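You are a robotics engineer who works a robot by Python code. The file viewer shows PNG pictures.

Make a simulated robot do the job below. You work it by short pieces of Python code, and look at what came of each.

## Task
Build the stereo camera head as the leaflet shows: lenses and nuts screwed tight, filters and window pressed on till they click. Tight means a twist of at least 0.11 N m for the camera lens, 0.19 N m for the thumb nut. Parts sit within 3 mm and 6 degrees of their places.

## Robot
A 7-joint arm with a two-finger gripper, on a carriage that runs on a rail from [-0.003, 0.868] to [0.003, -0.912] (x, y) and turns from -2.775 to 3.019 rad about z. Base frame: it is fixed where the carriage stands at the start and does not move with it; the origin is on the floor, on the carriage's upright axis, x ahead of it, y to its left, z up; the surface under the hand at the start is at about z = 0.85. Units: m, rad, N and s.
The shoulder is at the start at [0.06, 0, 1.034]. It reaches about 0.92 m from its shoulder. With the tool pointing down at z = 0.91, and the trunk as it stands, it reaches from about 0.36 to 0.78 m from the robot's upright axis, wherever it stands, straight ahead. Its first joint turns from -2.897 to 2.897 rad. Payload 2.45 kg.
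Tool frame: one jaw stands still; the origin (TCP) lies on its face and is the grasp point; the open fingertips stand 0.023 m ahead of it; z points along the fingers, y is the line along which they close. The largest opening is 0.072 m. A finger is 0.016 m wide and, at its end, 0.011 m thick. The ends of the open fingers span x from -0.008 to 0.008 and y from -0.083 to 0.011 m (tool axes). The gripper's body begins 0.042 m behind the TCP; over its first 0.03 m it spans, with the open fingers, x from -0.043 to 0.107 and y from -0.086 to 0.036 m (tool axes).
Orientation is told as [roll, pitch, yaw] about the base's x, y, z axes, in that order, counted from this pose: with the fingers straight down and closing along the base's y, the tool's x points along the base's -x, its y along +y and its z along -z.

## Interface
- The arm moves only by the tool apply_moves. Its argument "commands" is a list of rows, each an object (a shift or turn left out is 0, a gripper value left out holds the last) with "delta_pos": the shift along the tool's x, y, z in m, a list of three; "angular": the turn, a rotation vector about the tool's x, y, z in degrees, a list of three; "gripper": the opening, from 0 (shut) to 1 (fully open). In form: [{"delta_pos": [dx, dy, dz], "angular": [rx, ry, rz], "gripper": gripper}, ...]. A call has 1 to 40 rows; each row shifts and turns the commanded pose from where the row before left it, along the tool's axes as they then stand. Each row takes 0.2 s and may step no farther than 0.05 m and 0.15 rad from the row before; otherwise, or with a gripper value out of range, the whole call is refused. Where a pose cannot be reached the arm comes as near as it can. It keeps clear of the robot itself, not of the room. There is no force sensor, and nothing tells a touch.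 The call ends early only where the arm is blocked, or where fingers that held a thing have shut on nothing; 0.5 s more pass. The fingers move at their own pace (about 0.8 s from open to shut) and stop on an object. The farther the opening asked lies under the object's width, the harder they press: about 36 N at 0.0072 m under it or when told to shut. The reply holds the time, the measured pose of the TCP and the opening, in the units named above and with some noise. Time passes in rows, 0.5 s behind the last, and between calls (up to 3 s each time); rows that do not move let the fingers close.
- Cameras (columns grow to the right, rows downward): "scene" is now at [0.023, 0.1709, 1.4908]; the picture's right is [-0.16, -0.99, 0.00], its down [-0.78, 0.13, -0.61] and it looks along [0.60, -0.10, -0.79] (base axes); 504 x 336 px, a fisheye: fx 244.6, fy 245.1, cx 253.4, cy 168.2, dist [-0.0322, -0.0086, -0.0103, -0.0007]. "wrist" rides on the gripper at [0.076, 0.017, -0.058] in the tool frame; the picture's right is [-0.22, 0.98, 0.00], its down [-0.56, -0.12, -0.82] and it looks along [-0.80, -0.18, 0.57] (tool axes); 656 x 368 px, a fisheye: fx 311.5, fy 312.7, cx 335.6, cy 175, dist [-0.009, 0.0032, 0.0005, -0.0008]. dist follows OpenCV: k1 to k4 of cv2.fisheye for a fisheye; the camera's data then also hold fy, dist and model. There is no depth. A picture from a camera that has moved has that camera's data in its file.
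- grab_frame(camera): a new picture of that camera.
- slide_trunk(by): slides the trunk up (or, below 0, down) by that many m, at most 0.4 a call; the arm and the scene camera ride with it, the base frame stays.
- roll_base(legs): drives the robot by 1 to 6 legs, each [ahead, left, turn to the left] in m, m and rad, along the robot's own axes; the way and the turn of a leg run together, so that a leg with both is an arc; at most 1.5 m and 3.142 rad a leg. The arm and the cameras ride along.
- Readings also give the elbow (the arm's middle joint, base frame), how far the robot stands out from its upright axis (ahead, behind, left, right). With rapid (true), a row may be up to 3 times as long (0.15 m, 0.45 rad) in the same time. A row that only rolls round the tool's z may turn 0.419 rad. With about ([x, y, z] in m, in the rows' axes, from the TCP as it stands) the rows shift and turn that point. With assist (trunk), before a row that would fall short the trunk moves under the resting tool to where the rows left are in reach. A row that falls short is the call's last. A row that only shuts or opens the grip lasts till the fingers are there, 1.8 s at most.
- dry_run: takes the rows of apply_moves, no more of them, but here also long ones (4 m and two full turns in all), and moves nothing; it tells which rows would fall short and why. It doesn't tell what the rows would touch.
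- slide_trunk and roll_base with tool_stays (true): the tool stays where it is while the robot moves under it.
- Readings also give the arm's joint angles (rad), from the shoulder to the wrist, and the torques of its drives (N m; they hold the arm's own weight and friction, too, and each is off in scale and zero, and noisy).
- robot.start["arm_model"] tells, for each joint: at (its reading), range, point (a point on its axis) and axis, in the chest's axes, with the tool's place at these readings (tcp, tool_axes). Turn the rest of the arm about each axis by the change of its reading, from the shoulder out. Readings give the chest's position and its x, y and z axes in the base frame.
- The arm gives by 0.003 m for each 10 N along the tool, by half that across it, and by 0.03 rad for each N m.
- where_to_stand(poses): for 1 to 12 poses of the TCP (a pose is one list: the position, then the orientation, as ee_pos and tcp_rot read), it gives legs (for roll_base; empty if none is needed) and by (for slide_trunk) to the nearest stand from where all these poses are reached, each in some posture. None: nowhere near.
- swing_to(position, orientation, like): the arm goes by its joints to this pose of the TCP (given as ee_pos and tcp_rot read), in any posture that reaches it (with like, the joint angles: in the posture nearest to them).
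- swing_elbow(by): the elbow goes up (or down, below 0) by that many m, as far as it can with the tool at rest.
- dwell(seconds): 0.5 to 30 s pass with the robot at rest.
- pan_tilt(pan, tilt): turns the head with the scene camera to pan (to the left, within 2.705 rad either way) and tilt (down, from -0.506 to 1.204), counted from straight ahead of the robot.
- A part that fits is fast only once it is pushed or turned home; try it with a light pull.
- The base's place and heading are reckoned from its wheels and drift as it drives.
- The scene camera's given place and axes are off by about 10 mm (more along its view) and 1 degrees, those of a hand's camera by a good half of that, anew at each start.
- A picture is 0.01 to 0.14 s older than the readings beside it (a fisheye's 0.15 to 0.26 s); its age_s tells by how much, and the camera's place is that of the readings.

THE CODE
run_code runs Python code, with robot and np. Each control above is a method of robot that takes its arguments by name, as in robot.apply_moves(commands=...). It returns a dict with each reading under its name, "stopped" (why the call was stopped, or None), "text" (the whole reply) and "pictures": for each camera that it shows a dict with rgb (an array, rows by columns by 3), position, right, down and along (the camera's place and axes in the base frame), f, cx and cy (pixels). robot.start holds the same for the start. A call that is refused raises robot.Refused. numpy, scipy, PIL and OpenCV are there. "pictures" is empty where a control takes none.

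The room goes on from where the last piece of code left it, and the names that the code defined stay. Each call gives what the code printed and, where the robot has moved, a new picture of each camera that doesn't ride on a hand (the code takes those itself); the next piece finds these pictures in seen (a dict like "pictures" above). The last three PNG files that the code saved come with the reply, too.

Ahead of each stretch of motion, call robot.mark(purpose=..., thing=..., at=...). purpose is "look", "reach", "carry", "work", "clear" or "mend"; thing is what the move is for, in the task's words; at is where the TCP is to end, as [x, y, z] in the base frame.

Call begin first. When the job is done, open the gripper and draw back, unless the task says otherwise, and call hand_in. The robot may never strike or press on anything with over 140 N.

Request:
begin()

```text
The code runs in /workdir/runs/start0.
time_s: 0.0
ee_pos: [0.3693, -0.2712, 1.1894]
tcp_rot: [0.001, 0.0, 0.0]
grip_width: 0.0722
joint angles: [1.031, 0.136, 0.354, 1.747, -0.487, 1.504, -1.105]
joint torques: [-0.03, -8.74, 1.01, -7.41, -0.12, -0.18, 0.12]
elbow: [0.1187, -0.0709, 1.4319]
trunk travel left (down, up): [-0.517, 0.073]
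robot x, y, heading: [-0.0, -0.0018, -0.001]
stands out: [0.432, 0.228, 1.079, 1.122]
chest position: [-0.0001, -0.0002, 1.0345]
chest axes: [[1.0, 0.0, 0.0], [0.0, 1.0, 0.0], [0.0, 0.0, 1.0]]
head pan, tilt: [-0.162, 0.911]
at 0 s; pictures: scene
```

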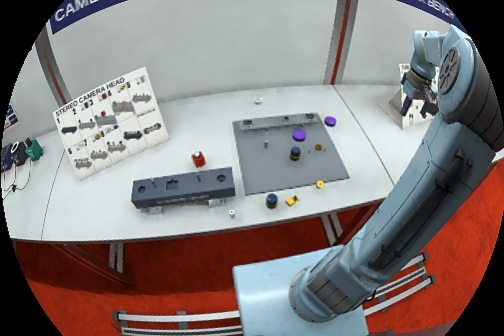

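```python
from PIL import Image
import cv2
print(robot.start.keys())
print(robot.start['arm_model'])
print(robot.start['text'])
r=robot.grab_frame(camera='scene'); ps=r['pictures']['scene']
print({k:v for k,v in ps.items() if k!='rgb'})
r=robot.grab_frame(camera='wrist'); pw=r['pictures']['wrist']
print({k:v for k,v in pw.items() if k!='rgb'})
Image.fromarray(ps['rgb']).resize((1512,1008),Image.LANCZOS).save('s.png')
Image.fromarray(pw['rgb']).resize((1312,736),Image.LANCZOS).save('w.png')
```

```text
dict_keys(['stopped', 'text', 'time_s', 'ee_pos', 'tcp_rot', 'grip_width', 'joint angles', 'joint torques', 'elbow', 'trunk travel left (down, up)', 'robot x, y, heading', 'stands out', 'chest position', 'chest axes', 'head pan, tilt', 'pictures', 'arm_model'])
{'at': [1.03184, 0.13614, 0.3536, 1.74742, -0.48712, 1.50482, -1.10427], 'range': [[-2.86234, 2.86234], [-1.46608, 2.05949], [-2.56563, 2.56563], [0.03491, 2.56563], [-2.86234, 2.86234], [-2.86234, 2.86234], [-3.00197, 3.00197]], 'point': [[0.06, 0.0, -0.1684], [0.06, 0.0, 0.0], [0.0685, -0.0142, 0.1206], [0.1179, -0.071, 0.3973], [0.2035, -0.1407, 0.4027], [0.3688, -0.2707, 0.3367], [0.3688, -0.2707, 0.2667]], 'axis': [[0.0, 0.0, -1.0], [0.8583, 0.5132, 0.0], [0.0696, -0.1164, 0.9908], [0.6291, 0.7759, 0.047], [0.7499, -0.5899, -0.2994], [0.7735, 0.3893, -0.5001], [0.0002, -0.0001, -1.0]], 'slides': [False, False, False, False, False, False, False], 'tcp': [0.3688, -0.2707, 0.1551], 'tool_axes': [[-1.0, 0.0002, -0.0002], [0.0002, 1.0, -0.0001], [0.0002, -0.0001, -1.0]]}
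time_s: 0.0
ee_pos: [0.3693, -0.2712, 1.1894]
tcp_rot: [0.001, 0.0, 0.0]
grip_width: 0.0722
joint angles: [1.031, 0.136, 0.354, 1.747, -0.487, 1.504, -1.105]
joint torques: [-0.03, -8.74, 1.01, -7.41, -0.12, -0.18, 0.12]
elbow: [0.1187, -0.0709, 1.4319]
trunk travel left (down, up): [-0.517, 0.073]
robot x, y, heading: [-0.0, -0.0018, -0.001]
stands out: [0.432, 0.228, 1.079, 1.122]
chest position: [-0.0001, -0.0002, 1.0345]
chest axes: [[1.0, 0.0, 0.0], [0.0, 1.0, 0.0], [0.0, 0.0, 1.0]]
head pan, tilt: [-0.162, 0.911]
{'position': array([0.023 , 0.1709, 1.4908]), 'right': array([-0.1622, -0.9868,  0.    ]), 'down': array([-0.7798,  0.1282, -0.6128]), 'along': array([ 0.6047, -0.0994, -0.7902]), 'f': 244.6, 'cx': 253.4, 'cy': 168.2, 'fy': 245.1, 'dist': array([-0.0322, -0.0086, -0.0103, -0.0007]), 'model': 'fisheye', 'age_s': 0.167}
{'position': array([ 0.2949, -0.255 ,  1.2475]), 'right': array([0.217 , 0.9762, 0.    ]), 'down': array([ 0.5593, -0.1244,  0.8196]), 'along': array([ 0.8   , -0.1778, -0.573 ]), 'f': 311.5, 'cx': 335.6, 'cy': 175.0, 'fy': 312.7, 'dist': array([-0.009 ,  0.0032,  0.0005, -0.0008]), 'model': 'fisheye', 'age_s': 0.245}
at 0 s; pictures: s.png, w.png
```

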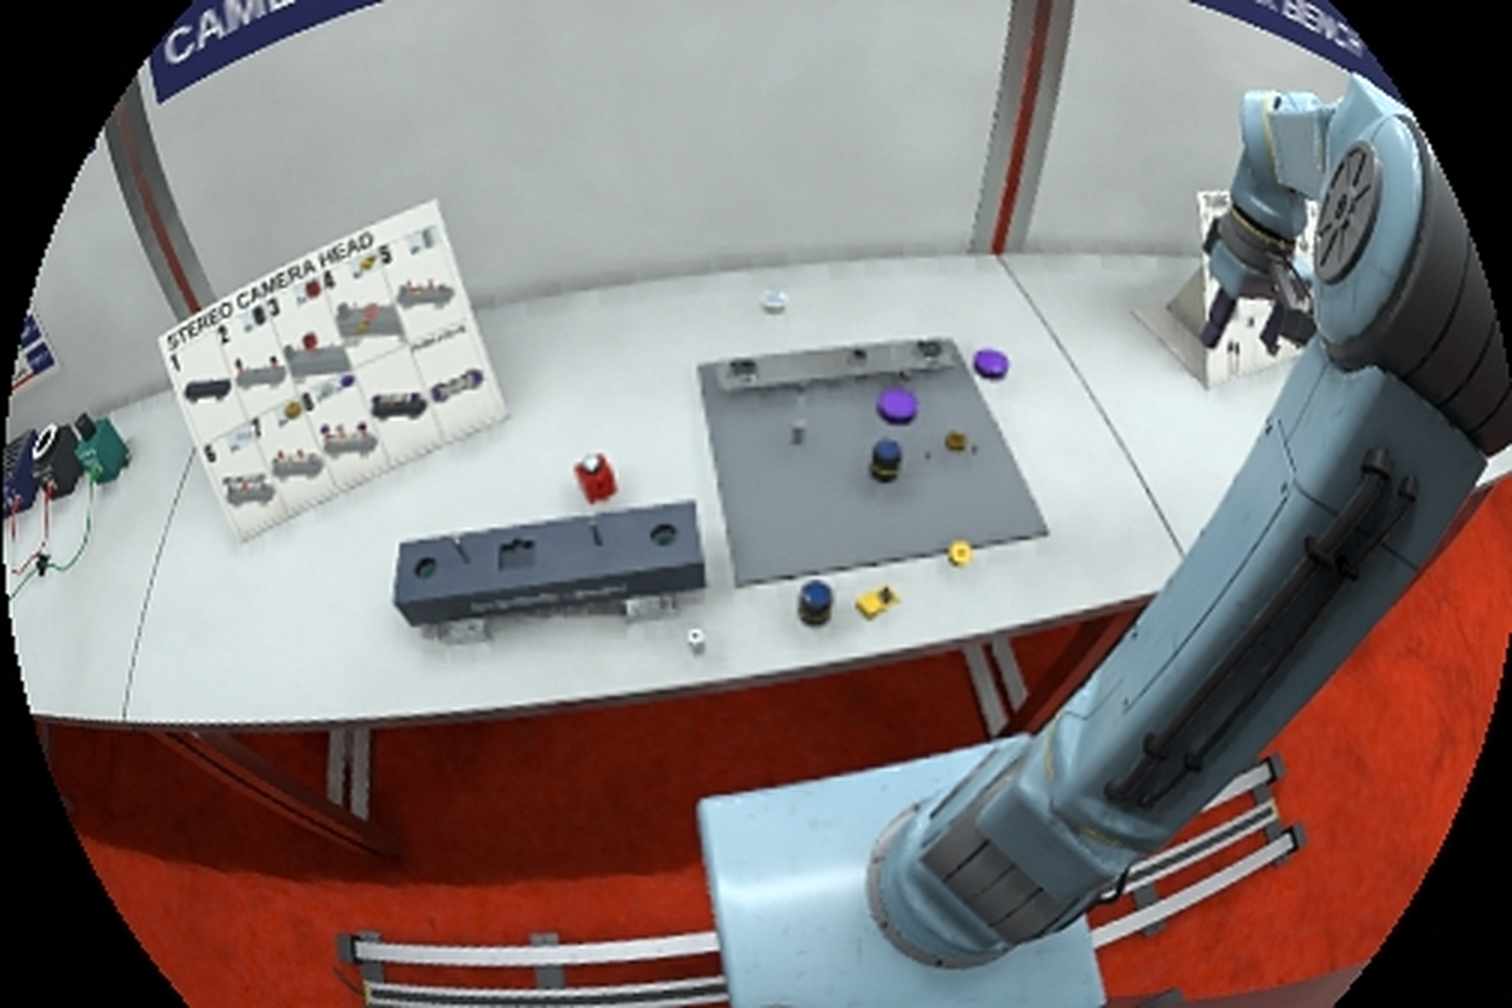

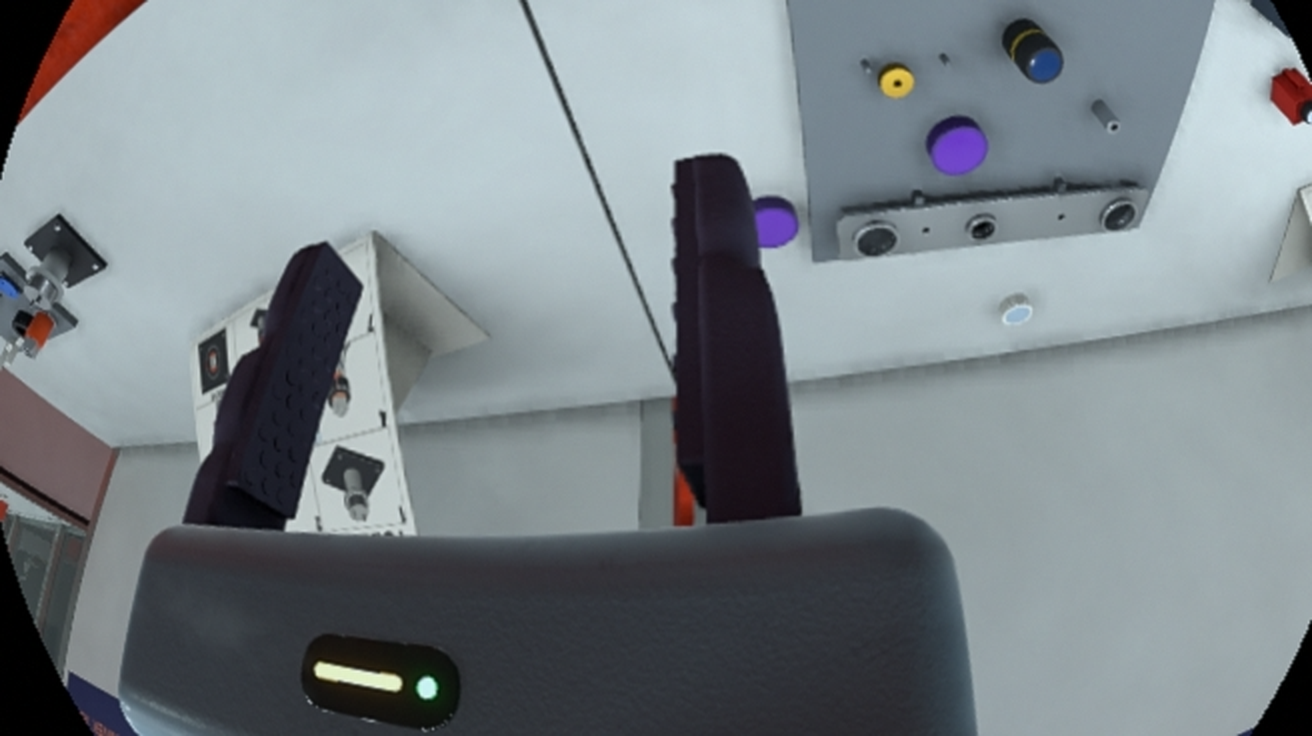

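```python
from scipy.spatial.transform import Rotation as Rot
def Kof(p): return np.array([[p['f'],0,p['cx']],[0,p['fy'],p['cy']],[0,0,1.]])
def Rof(p): return np.stack([p['right'],p['down'],p['along']],1)
def proj(p,X):
    X=np.asarray(X,float); sh=X.shape[:-1]
    c=(X.reshape(-1,3)-p['position'])@Rof(p)
    r=np.hypot(c[:,0],c[:,1])+1e-12; th=np.arctan2(r,c[:,2]); k=p['dist']
    td=th*(1+k[0]*th**2+k[1]*th**4+k[2]*th**6+k[3]*th**8)
    return np.stack([p['f']*td*c[:,0]/r+p['cx'],p['fy']*td*c[:,1]/r+p['cy']],1).reshape(sh+(2,))
def ray(p,uv):
    uv=np.asarray(uv,float); sh=uv.shape[:-1]; uv=uv.reshape(-1,2)
    x=(uv[:,0]-p['cx'])/p['f']; y=(uv[:,1]-p['cy'])/p['fy']; td=np.hypot(x,y)+1e-12; th=td.copy(); k=p['dist']
    for i in range(20): th=td/(1+k[0]*th**2+k[1]*th**4+k[2]*th**6+k[3]*th**8)
    d=np.stack([np.sin(th)*x/td,np.sin(th)*y/td,np.cos(th)],1)@Rof(p).T
    return d.reshape(sh+(3,))
def onz(p,uv,z):
    d=ray(p,uv); t=(z-p['position'][2])/d[...,2]
    return p['position']+d*t[...,None]
def tri(obs):
    A=np.zeros((3,3)); b=np.zeros(3)
    for p,uv in obs:
        d=ray(p,uv); M=np.eye(3)-np.outer(d,d); A+=M; b+=M@p['position']
    X=np.linalg.solve(A,b)
    return X,[np.round(proj(p,X)-uv,1) for p,uv in obs]
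def grab(cam,n=6):
    acc=[];P=[]
    for i in range(n):
        r=robot.grab_frame(camera=cam); p=r['pictures'][cam]; acc.append(p['rgb'].astype(float)); P.append(p)
    q=dict(P[-1]); q['rgb']=np.clip(np.mean(acc,0)+.5,0,255).astype(np.uint8)
    for k in ['position','right','down','along']: q[k]=np.mean([p[k] for p in P],0)
    return q
def crop(p,box,s,name,rot=False):
    x0,y0,x1,y1=box
    im=Image.fromarray(p['rgb'][y0:y1,x0:x1]).resize((int((x1-x0)*s),int((y1-y0)*s)),Image.BICUBIC)
    if rot: im=im.rotate(180)
    im.save(name)
S0=grab('scene',12); W0=grab('wrist',12)
crop(S0,(40,55,180,190),8,'a.png'); crop(S0,(120,85,360,230),6,'b.png'); crop(W0,(360,0,656,180),5,'c.png',True)
for n,uv in dict(l1=(243,540),l2=(508,417),h1=(410,625),h2=(705,587),red=(597,495),lens1=(815,615),lens2=(885,473),yel=(878,603),nut1=(960,555),nut2=(955,443),sp1=(696,647),sp2=(798,438),f1=(897,408),f2=(991,366),win=(774,303),pl1=(720,380),pl2=(955,360),edge=(700,692),back=(700,280)).items():
    print(n,np.round(onz(S0,(np.array(uv)+.5)/3-.5,0.85),3))
print(r['text'])
```

```text
l1 [0.568 0.773 0.85 ]
l2 [0.709 0.389 0.85 ]
h1 [0.415 0.489 0.85 ]
h2 [0.419 0.164 0.85 ]
red [0.559 0.272 0.85 ]
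lens1 [0.368 0.06  0.85 ]
lens2 [ 0.537 -0.059  0.85 ]
yel [ 0.371 -0.007  0.85 ]
nut1 [ 0.412 -0.111  0.85 ]
nut2 [ 0.57  -0.159  0.85 ]
sp1 [0.352 0.181 0.85 ]
sp2 [0.607 0.03  0.85 ]
f1 [ 0.639 -0.104  0.85 ]
f2 [ 0.702 -0.261  0.85 ]
win [0.878 0.011 0.85 ]
pl1 [0.724 0.11  0.85 ]
pl2 [ 0.719 -0.213  0.85 ]
edge [0.303 0.183 0.85 ]
back [0.957 0.112 0.85 ]
taken
at 0 s; pictures: a.png, b.png, c.png
```

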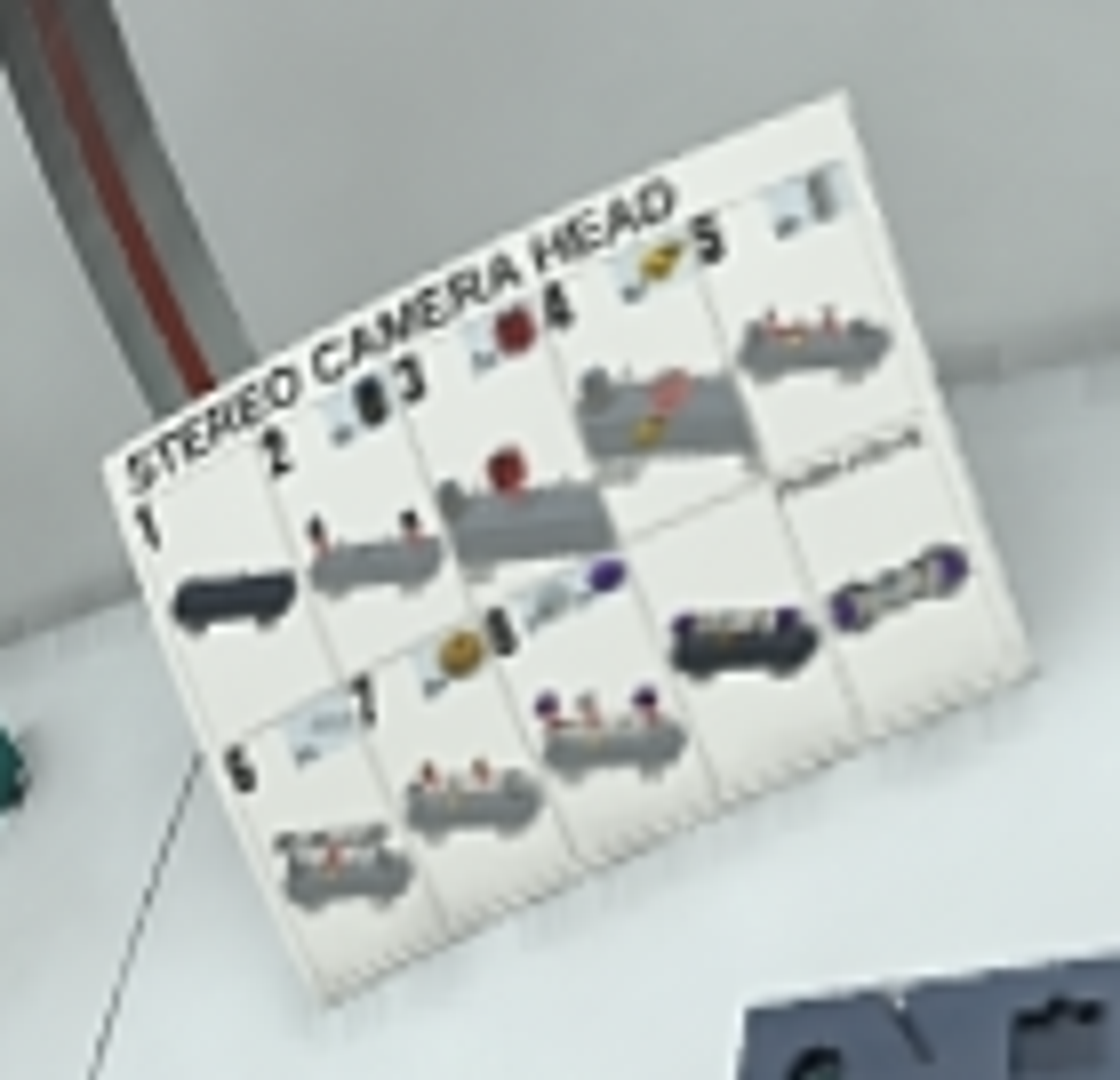

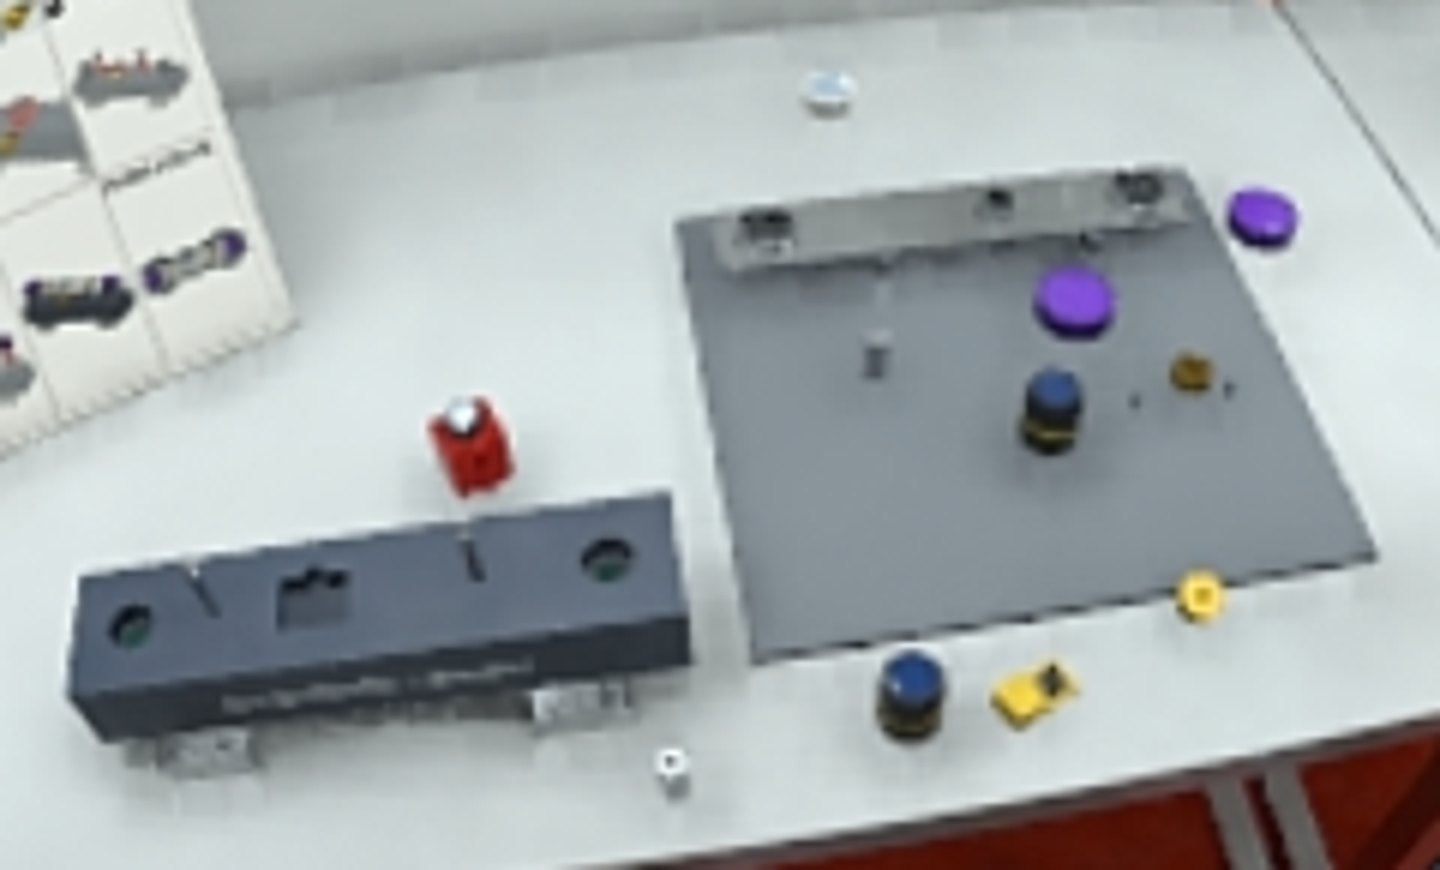

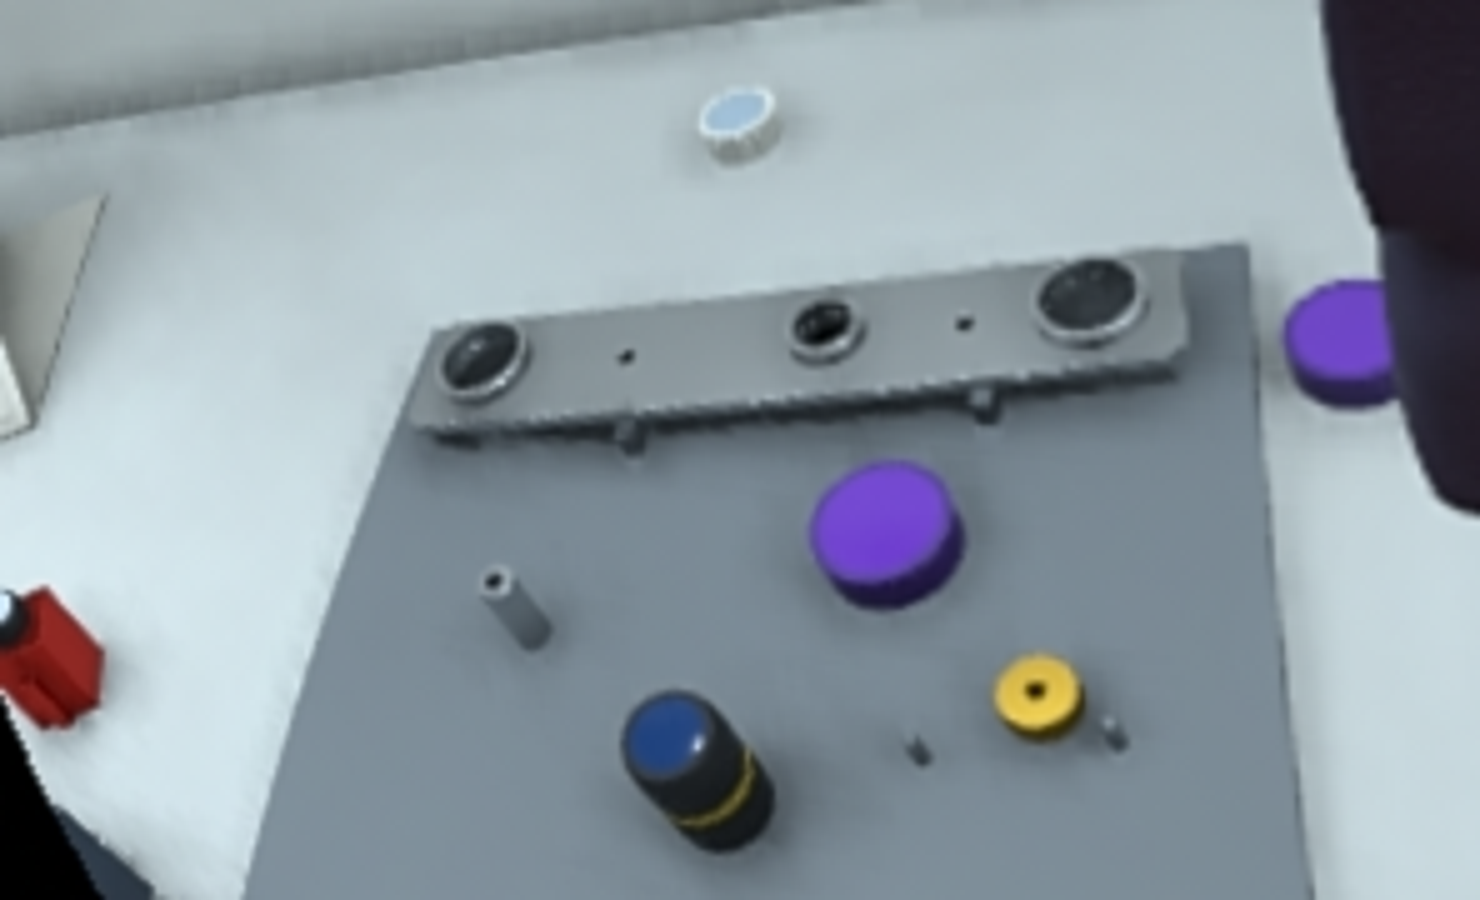

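```python
from scipy.optimize import least_squares
def uvc(u,v,box,s,rot=False):
    x0,y0,x1,y1=box
    if rot: u=(x1-x0)*s-1-u; v=(y1-y0)*s-1-v
    return np.array([x0+(u+.5)/s-.5,y0+(v+.5)/s-.5])
A=lambda u,v:uvc(u,v,(40,55,180,190),8); B=lambda u,v:uvc(u,v,(120,85,360,230),6); C=lambda u,v:uvc(u,v,(360,0,656,180),5,True)
for n,b,c in [('win',(828,84),(737,111)),('f1',(1074,297),(884,524)),('lens2',(1055,384),(665,735)),('nut2',(1192,368),(1037,690)),('sp2',(877,338),(495,581)),('matcorner',(1185,168),(1248,245)),('red',(460,413),(0,608))]:
    print(n,tri([(S0,B(*b)),(W0,C(*c))]))
bl=onz(S0,A(328,1008),.85); br=onz(S0,A(1037,672),.85)
e=(bl-br)/np.linalg.norm(bl-br); nb=np.array([e[1],-e[0],0])
f=lambda x: np.r_[proj(S0,bl+x[0]*nb+[0,0,x[1]])-A(103,457),proj(S0,br+x[0]*nb+[0,0,x[1]])-A(845,90)]
s=least_squares(f,[.1,.2]); print(bl,br,nb,s.x,s.fun)
AM=robot.start['arm_model']
def fk(q,chest=np.array([0,0,1.0345])):
    R=np.eye(3);t=np.zeros(3);pts=[]
    for i in range(7):
        a=np.array(AM['axis'][i]);a/=np.linalg.norm(a);p=np.array(AM['point'][i])
        pts.append(R@p+t+chest)
        Ri=Rot.from_rotvec(a*(q[i]-AM['at'][i])).as_matrix(); ti=p-Ri@p
        t=R@ti+t; R=R@Ri
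    return R@np.array(AM['tcp'])+t+chest, R@np.array(AM['tool_axes']).T, pts
R0=np.diag([-1.,1,-1])
def Rrpy(rpy): return Rot.from_euler('xyz',rpy).as_matrix()@R0
def rpyR(R): return Rot.from_matrix(R@R0.T).as_euler('xyz')
print([m for m in dir(robot) if not m.startswith('_')])
print(r.keys())
```

```text
win (array([0.85786646, 0.015192  , 0.86613028]), [array([0.1, 1.9]), array([0.3, 3.7])])
f1 (array([ 0.60957409, -0.09306539,  0.87621763]), [array([0.6, 2.3]), array([1.5, 5.3])])
lens2 (array([ 0.51167007, -0.04869473,  0.9124591 ]), [array([0.8, 2.5]), array([2., 6.])])
nut2 (array([ 0.54066856, -0.14614699,  0.87943067]), [array([0.8, 2.2]), array([2.1, 5.5])])
sp2 (array([0.57807024, 0.03588235, 0.89496391]), [array([0.5, 2. ]), array([1. , 4.3])])
matcorner (array([ 0.74119819, -0.21682098,  0.857567  ]), [array([0.3, 2.2]), array([0.9, 4.8])])
red (array([0.55141836, 0.26923877, 0.90691206]), [array([0.4, 1.8]), array([0.6, 3.3])])
[0.56313697 0.77240504 0.85      ] [0.7091569  0.38837863 0.85      ] [0.9347109  0.35540896 0.        ] [0.14284836 0.26399052] [ 0.02316068  0.1430957  -0.46913584 -0.00605503]
['Refused', 'start']
dict_keys(['stopped', 'text', 'taken', 'pictures'])
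at 0 s; pictures: none, as the robot has not moved
```

```python
import pickle
CMD={'p':np.array([0.369,-0.271,1.1895]),'R':Rrpy([0,0,0]),'g':1.0}
LAST=robot.start
GW=0.072
def Ry(deg,pitch=0,roll=0): return Rrpy(np.radians([roll,pitch,deg]))
def rows_from(poses,start=None):
    p,R=(CMD['p'],CMD['R']) if start is None else start
    rows=[]
    for (p2,R2,g) in poses:
        row={'delta_pos':[float(v) for v in R.T@(p2-p)],'angular':[float(v) for v in np.degrees(Rot.from_matrix(R.T@R2).as_rotvec())]}
        if g is not None: row['gripper']=float(np.clip(g,0,1))
        rows.append(row); p,R=p2,R2
    return rows
def seg(p2,R2=None,g=None,step=0.04,astep=0.13,start=None,n=None):
    p,R=(CMD['p'],CMD['R']) if start is None else start[:2]
    p2=np.array(p2,float); R2=R if R2 is None else R2
    rv=Rot.from_matrix(R.T@R2).as_rotvec()
    if n is None: n=max(1,int(np.ceil(max(np.linalg.norm(p2-p)/step,np.linalg.norm(rv)/astep)-1e-6)))
    return [(p+(p2-p)*i/n,R@Rot.from_rotvec(rv*i/n).as_matrix(),g) for i in range(1,n+1)]
def path(*legs):
    out=[]
    for l in legs:
        out+=seg(start=out[-1] if out else None,**l)
    return out
def show(r):
    Rm=Rrpy(r['tcp_rot'])
    print('t',r['time_s'],'pos',r['ee_pos'],'rpy',np.round(np.degrees(r['tcp_rot']),1),'w',r['grip_width'],'| err mm',np.round((np.array(r['ee_pos'])-CMD['p'])*1e3,1),'deg',np.round(np.degrees(Rot.from_matrix(Rm@CMD['R'].T).as_rotvec()),2),'| stopped',r['stopped'])
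    print('   q',r['joint angles'],'tau',r['joint torques'])
LOG=[]
def run(poses,quiet=False,**kw):
    global LAST
    for i in range(0,len(poses),40):
        ch=poses[i:i+40]
        r=robot.apply_moves(commands=rows_from(ch),**kw); LAST=r
        CMD['p'],CMD['R']=ch[-1][0],ch[-1][1]
        for c in ch:
            if c[2] is not None: CMD['g']=c[2]
        LOG.append((dict(CMD),{k:v for k,v in r.items() if k!='pictures'}))
        if r['stopped']:
            print(r['text']); show(r); raise RuntimeError('stopped')
    if not quiet: show(r)
    return r
def dry(poses):
    r=robot.dry_run(commands=rows_from(poses)); print(r['text']); return r
CAMT=np.array([0.076,0.017,-0.058])
Rv=Ry(36,-10); pv=np.array([0.49,0.505,1.125])-Rv@CAMT
print(pv,Rv@np.array([-.8,-.18,.57]))
P=seg(pv,Rv); print(len(P)); dry(P)
print(robot.where_to_stand(poses=[[0.865,0.03,0.876,0,0,0]])['text'])
print(robot.where_to_stand(poses=[[0.865,0.03,0.876,0,-0.3,0]])['text'])
```

```text
[0.56869163 0.54115966 1.08107841] [ 0.82325838  0.37563999 -0.42242188]
22
would fall short: row 22 (row 22: the arm is stretched; short by 0.017 m and 0.017 rad; the last pose is in reach with the trunk moved by 0.05 m; with assist the robot looks for a place from which the rows are in reach)
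legs: None
by: None
legs: None
by: None
at 0 s; pictures: scene
```

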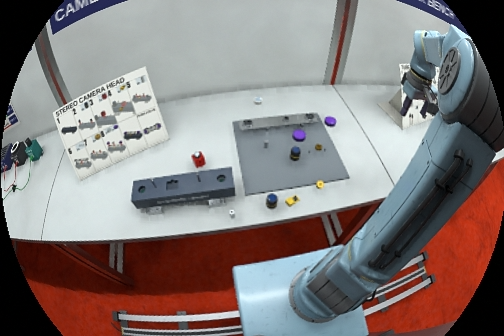

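```python
Rv=Ry(36,-12); pv=np.array([0.555,0.525,1.082])
robot.mark(purpose='look',thing='leaflet',at=pv.tolist())
WV={'W0':W0}
W0['cmd']=dict(CMD)
def look(name,n=6,s=2,save='w.png'):
    p=grab('wrist',n); p['cmd']=dict(CMD); p['w']=LAST['grip_width']; WV[name]=p
    if save: Image.fromarray(p['rgb']).resize((656*s,368*s),Image.BICUBIC).rotate(180).save(save)
    return p
run(seg([0.40,-0.02,1.13],Ry(5)))
look('W1',save='a.png')
run(seg([0.43,0.22,1.09],Ry(12)))
look('W2',save='b.png')
run(seg(pv,Rv))
look('W3',save='c.png')
```

```text
t 1.9 pos [0.4005, -0.0207, 1.1311] rpy [-0.2  0.1  4.9] w 0.0722 | err mm [ 0.5 -0.7  1.1] deg [-0.18  0.04 -0.13] | stopped None
   q [0.661, 0.007, 0.607, 2.084, -0.351, 1.239, -0.478] tau [1.0, -5.88, -0.11, -6.9, -0.17, -0.21, 0.11]
t 3.8 pos [0.4305, 0.2198, 1.0892] rpy [ 0.1  0.1 11.7] w 0.0722 | err mm [ 0.5 -0.2 -0.8] deg [ 0.04  0.07 -0.31] | stopped None
   q [0.124, 0.342, 0.829, 1.901, -0.621, 1.204, 0.293] tau [0.31, -9.92, 3.86, -5.8, -0.11, -0.02, 0.07]
t 6.0 pos [0.5533, 0.5264, 1.0813] rpy [ -0.1 -11.9  35.8] w 0.0722 | err mm [-1.7  1.4 -0.7] deg [-0.09  0.03 -0.26] | stopped None
   q [-0.674, 1.031, 0.6, 0.592, -1.096, 1.689, -0.14] tau [0.47, -20.45, 4.05, -6.17, -0.23, -0.42, 0.13]
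at 6 s; pictures: scene, a.png, b.png, c.png
```

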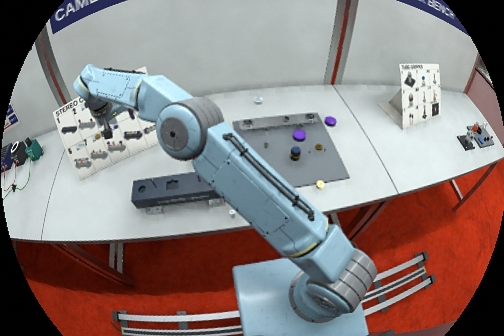

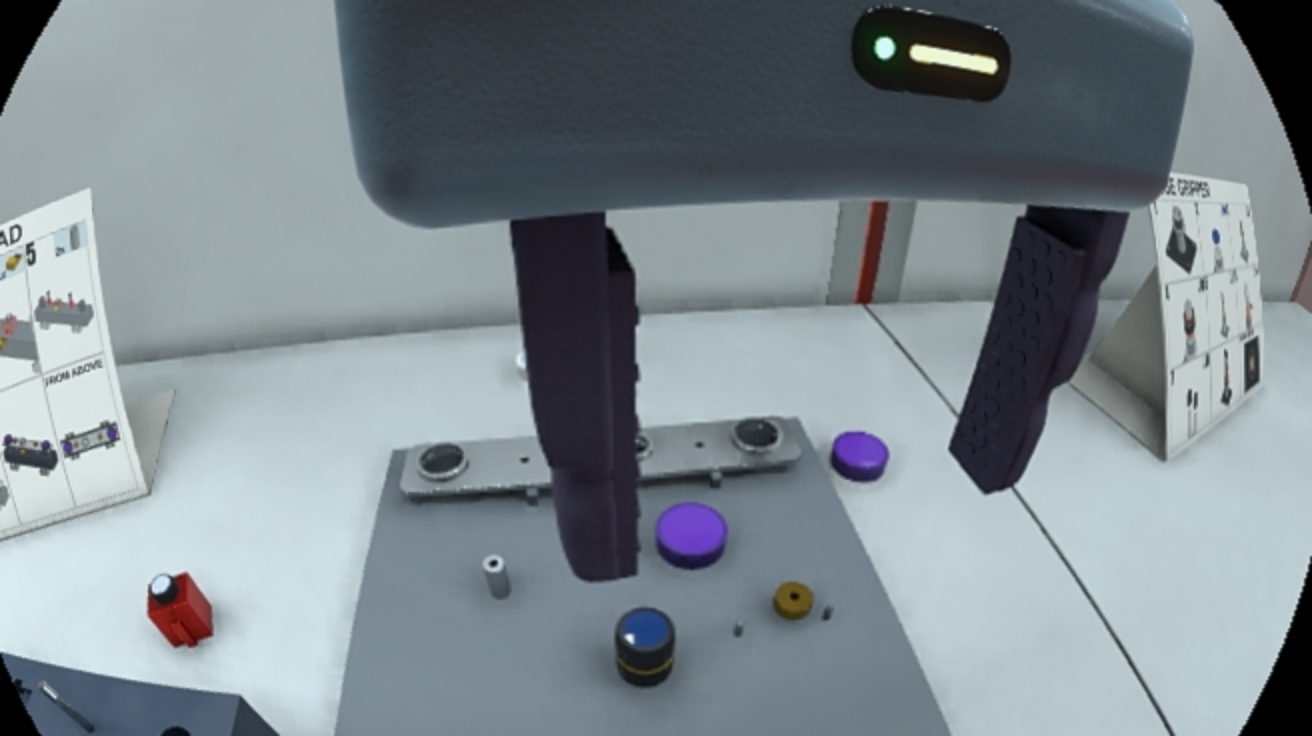

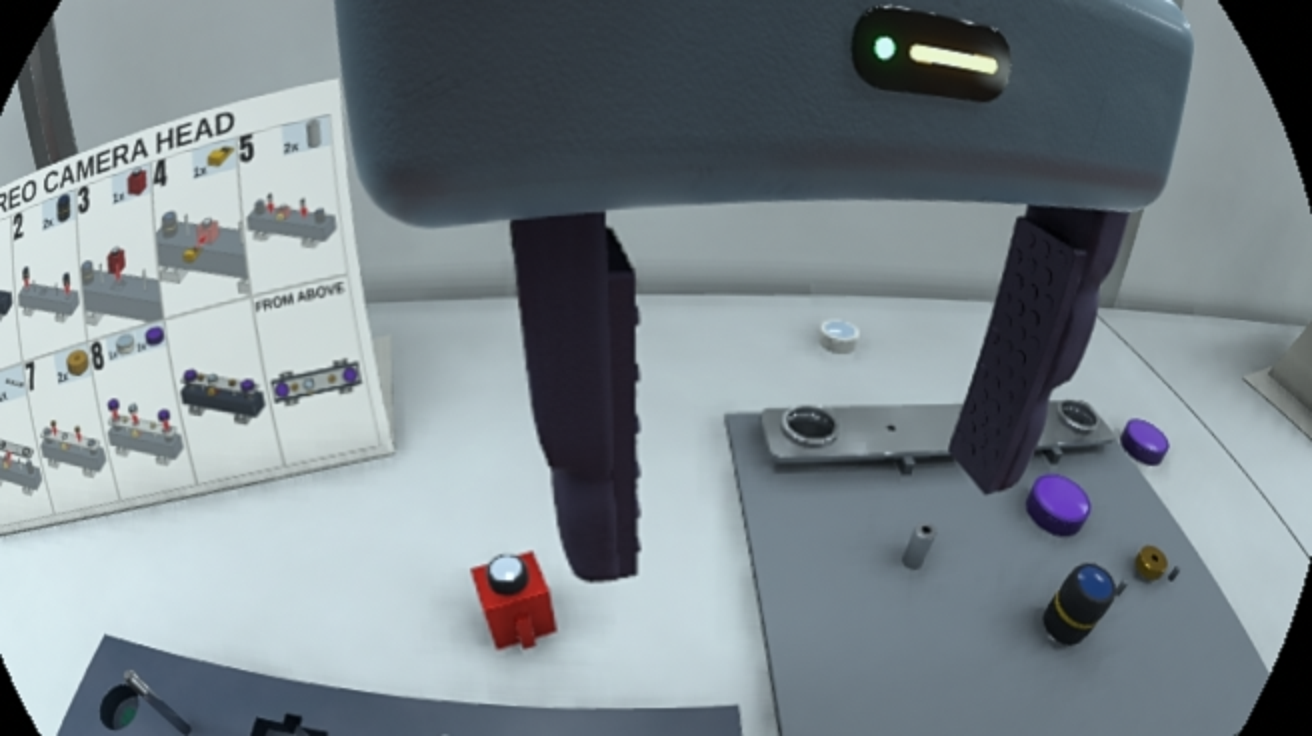

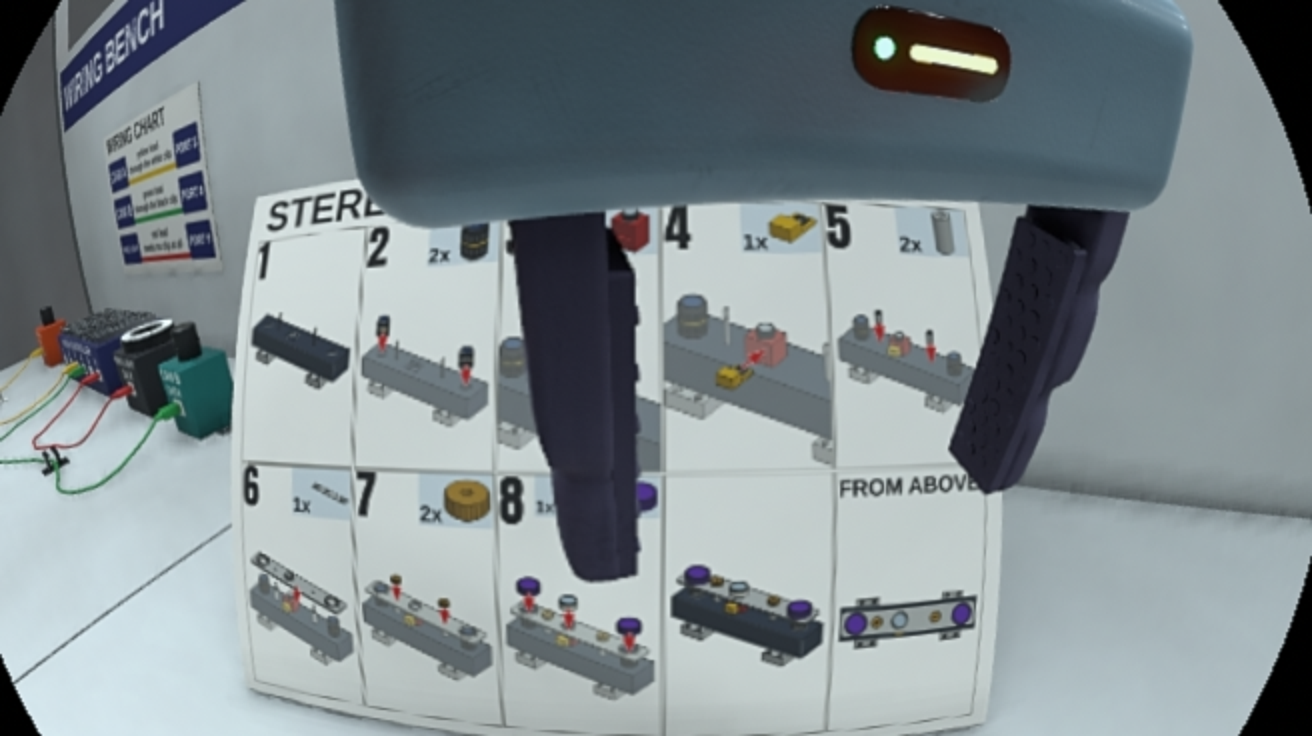

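```python
def zoom(name,box,s,out):
    # box in the 2x rotated picture's pixels
    p=WV[name] if isinstance(name,str) else name
    x0,y0,x1,y1=[int(v//2) for v in box]
    im=p['rgb'][::-1,::-1][y0:y1,x0:x1]
    Image.fromarray(im).resize((int((x1-x0)*s),int((y1-y0)*s)),Image.BICUBIC).save(out)
    return lambda u,v:np.array([655-(x0+(u+.5)/s-.5),367-(y0+(v+.5)/s-.5)])
U=lambda u,v:np.array([655-((u+.5)/2-.5),367-((v+.5)/2-.5)])
look('W3',n=16,save=None)
zoom('W3',(650,190,990,470),8,'a.png'); zoom('W3',(650,480,1000,700),8,'b.png'); zoom('W2',(0,110,360,340),8,'c.png')
```

```text
at 6 s; pictures: a.png, b.png, c.png
```

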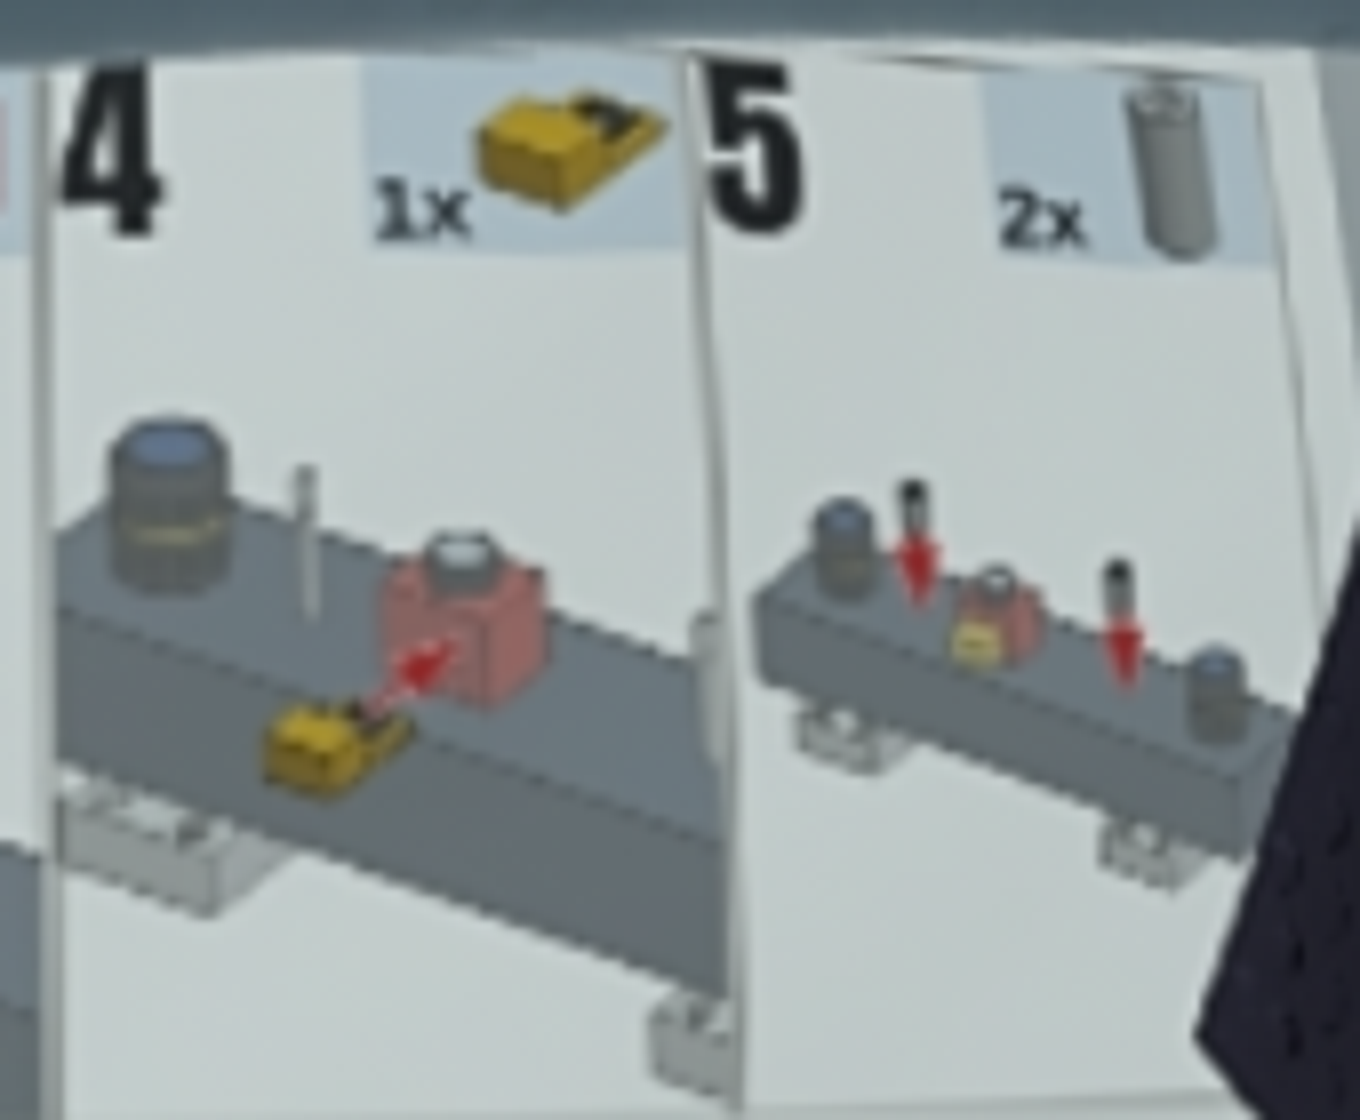

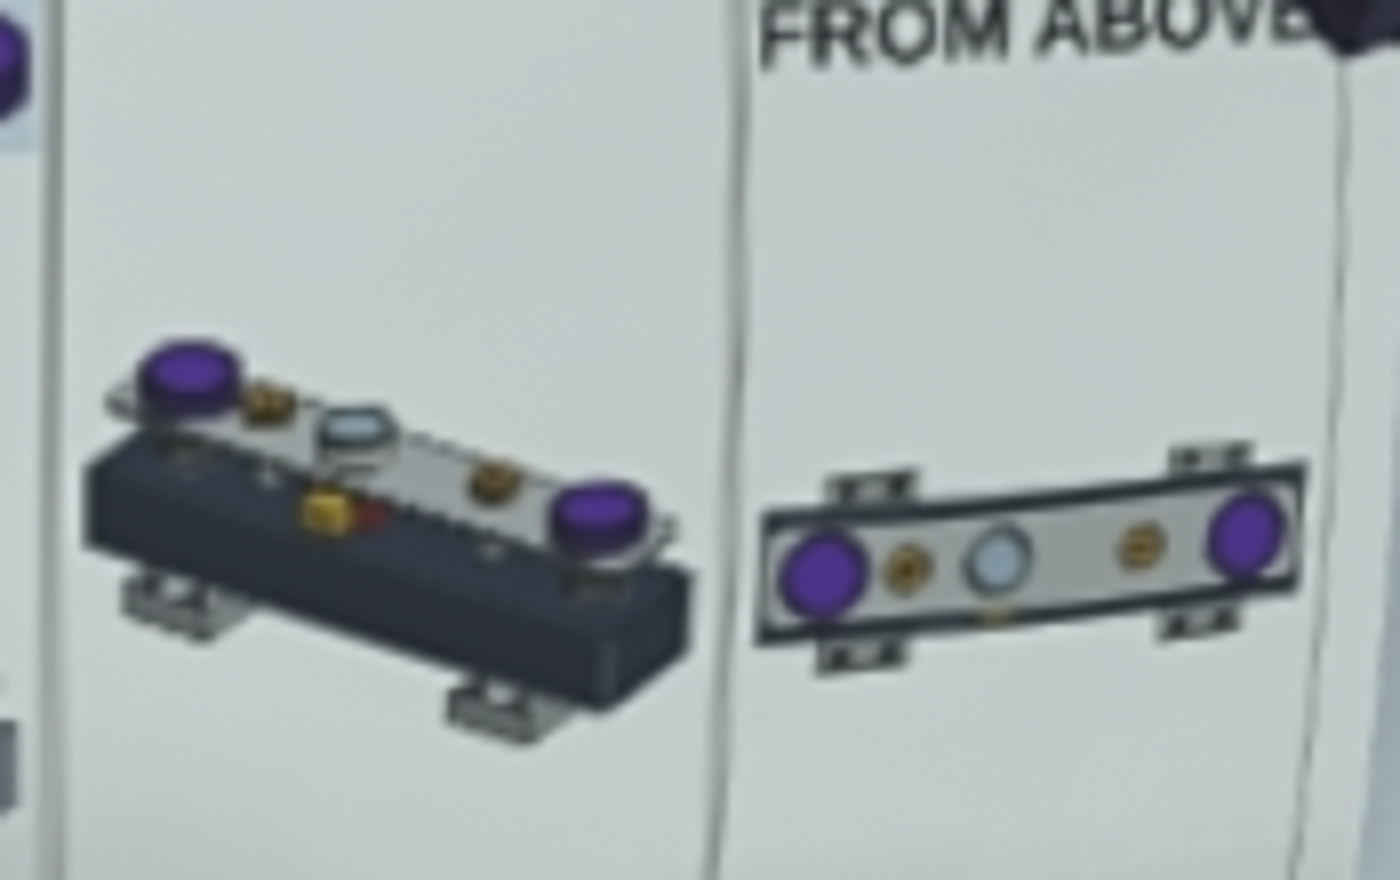

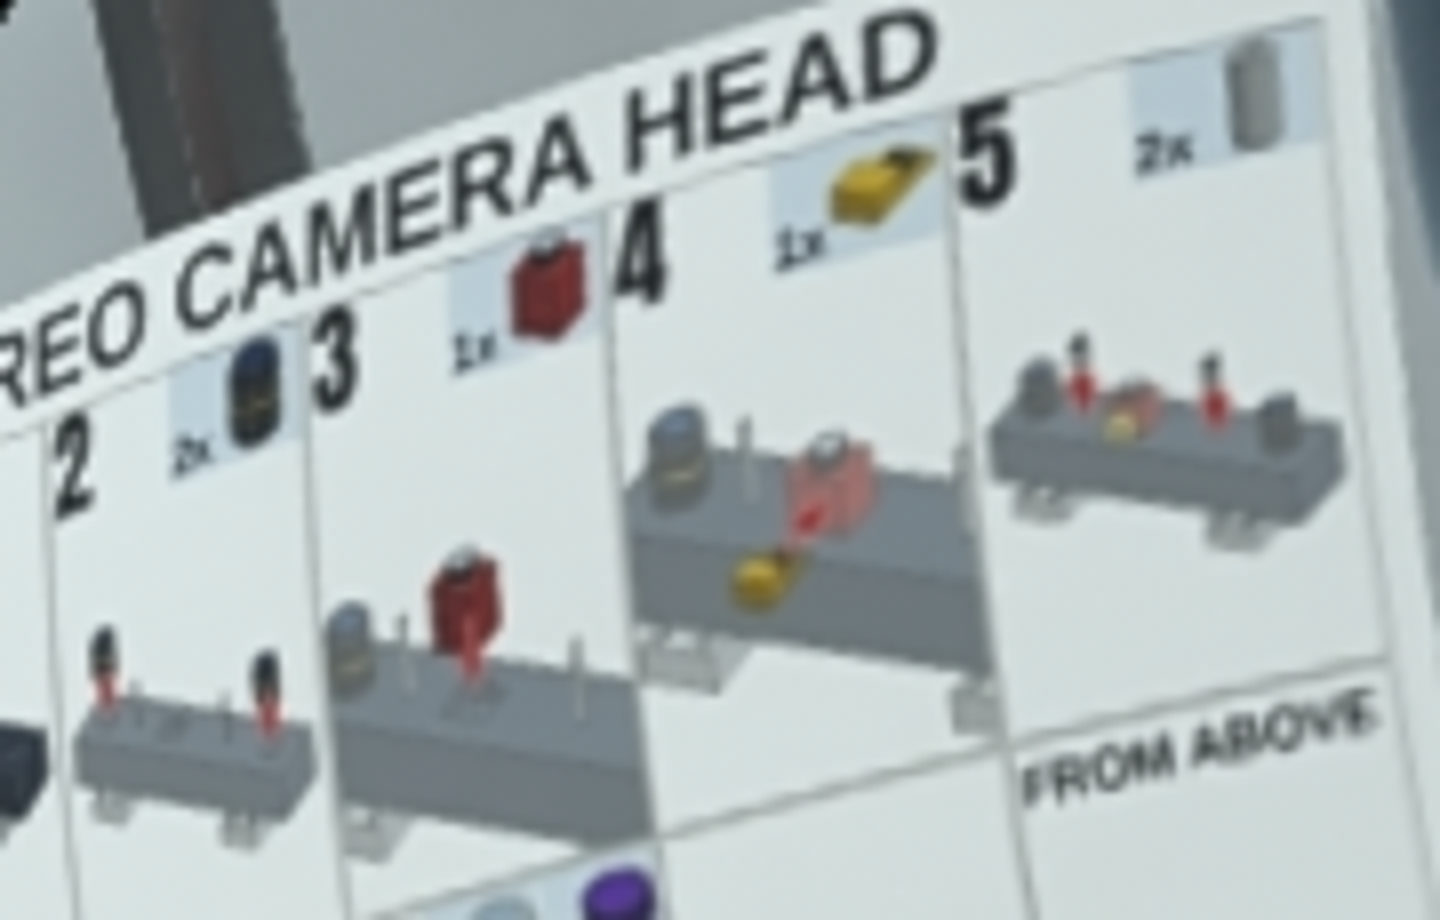

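```python
robot.mark(purpose='reach',thing='camera lens',at=[0.37,0.08,0.895])
run(seg([0.43,0.42,1.04],Ry(20)))
look('W4',save='a.png')
run(seg([0.385,0.25,1.02],Ry(8)))
look('W5',save='b.png')
dry(path(dict(p2=[0.37,0.10,0.97],R2=Ry(0)),dict(p2=[0.37,0.08,0.89])))
```

```text
t 7.6 pos [0.4307, 0.421, 1.0374] rpy [-0.2 -0.1 19.8] w 0.0722 | err mm [ 0.7  1.  -2.6] deg [-0.14 -0.11 -0.23] | stopped None
   q [-0.401, 0.707, 0.744, 1.494, -0.888, 1.346, 0.517] tau [-0.2, -15.3, 5.89, -6.28, -0.27, 0.09, 0.1]
t 9.0 pos [0.3836, 0.2496, 1.0188] rpy [ 0.  -0.1  8. ] w 0.0722 | err mm [-1.4 -0.4 -1.2] deg [ 0.01 -0.06 -0.04] | stopped None
   q [0.01, 0.412, 0.84, 2.08, -0.675, 0.958, 0.688] tau [-0.32, -9.51, 3.62, -5.72, -0.29, 0.23, 0.1]
every row is in reach
at 9 s; pictures: scene, a.png, b.png
```

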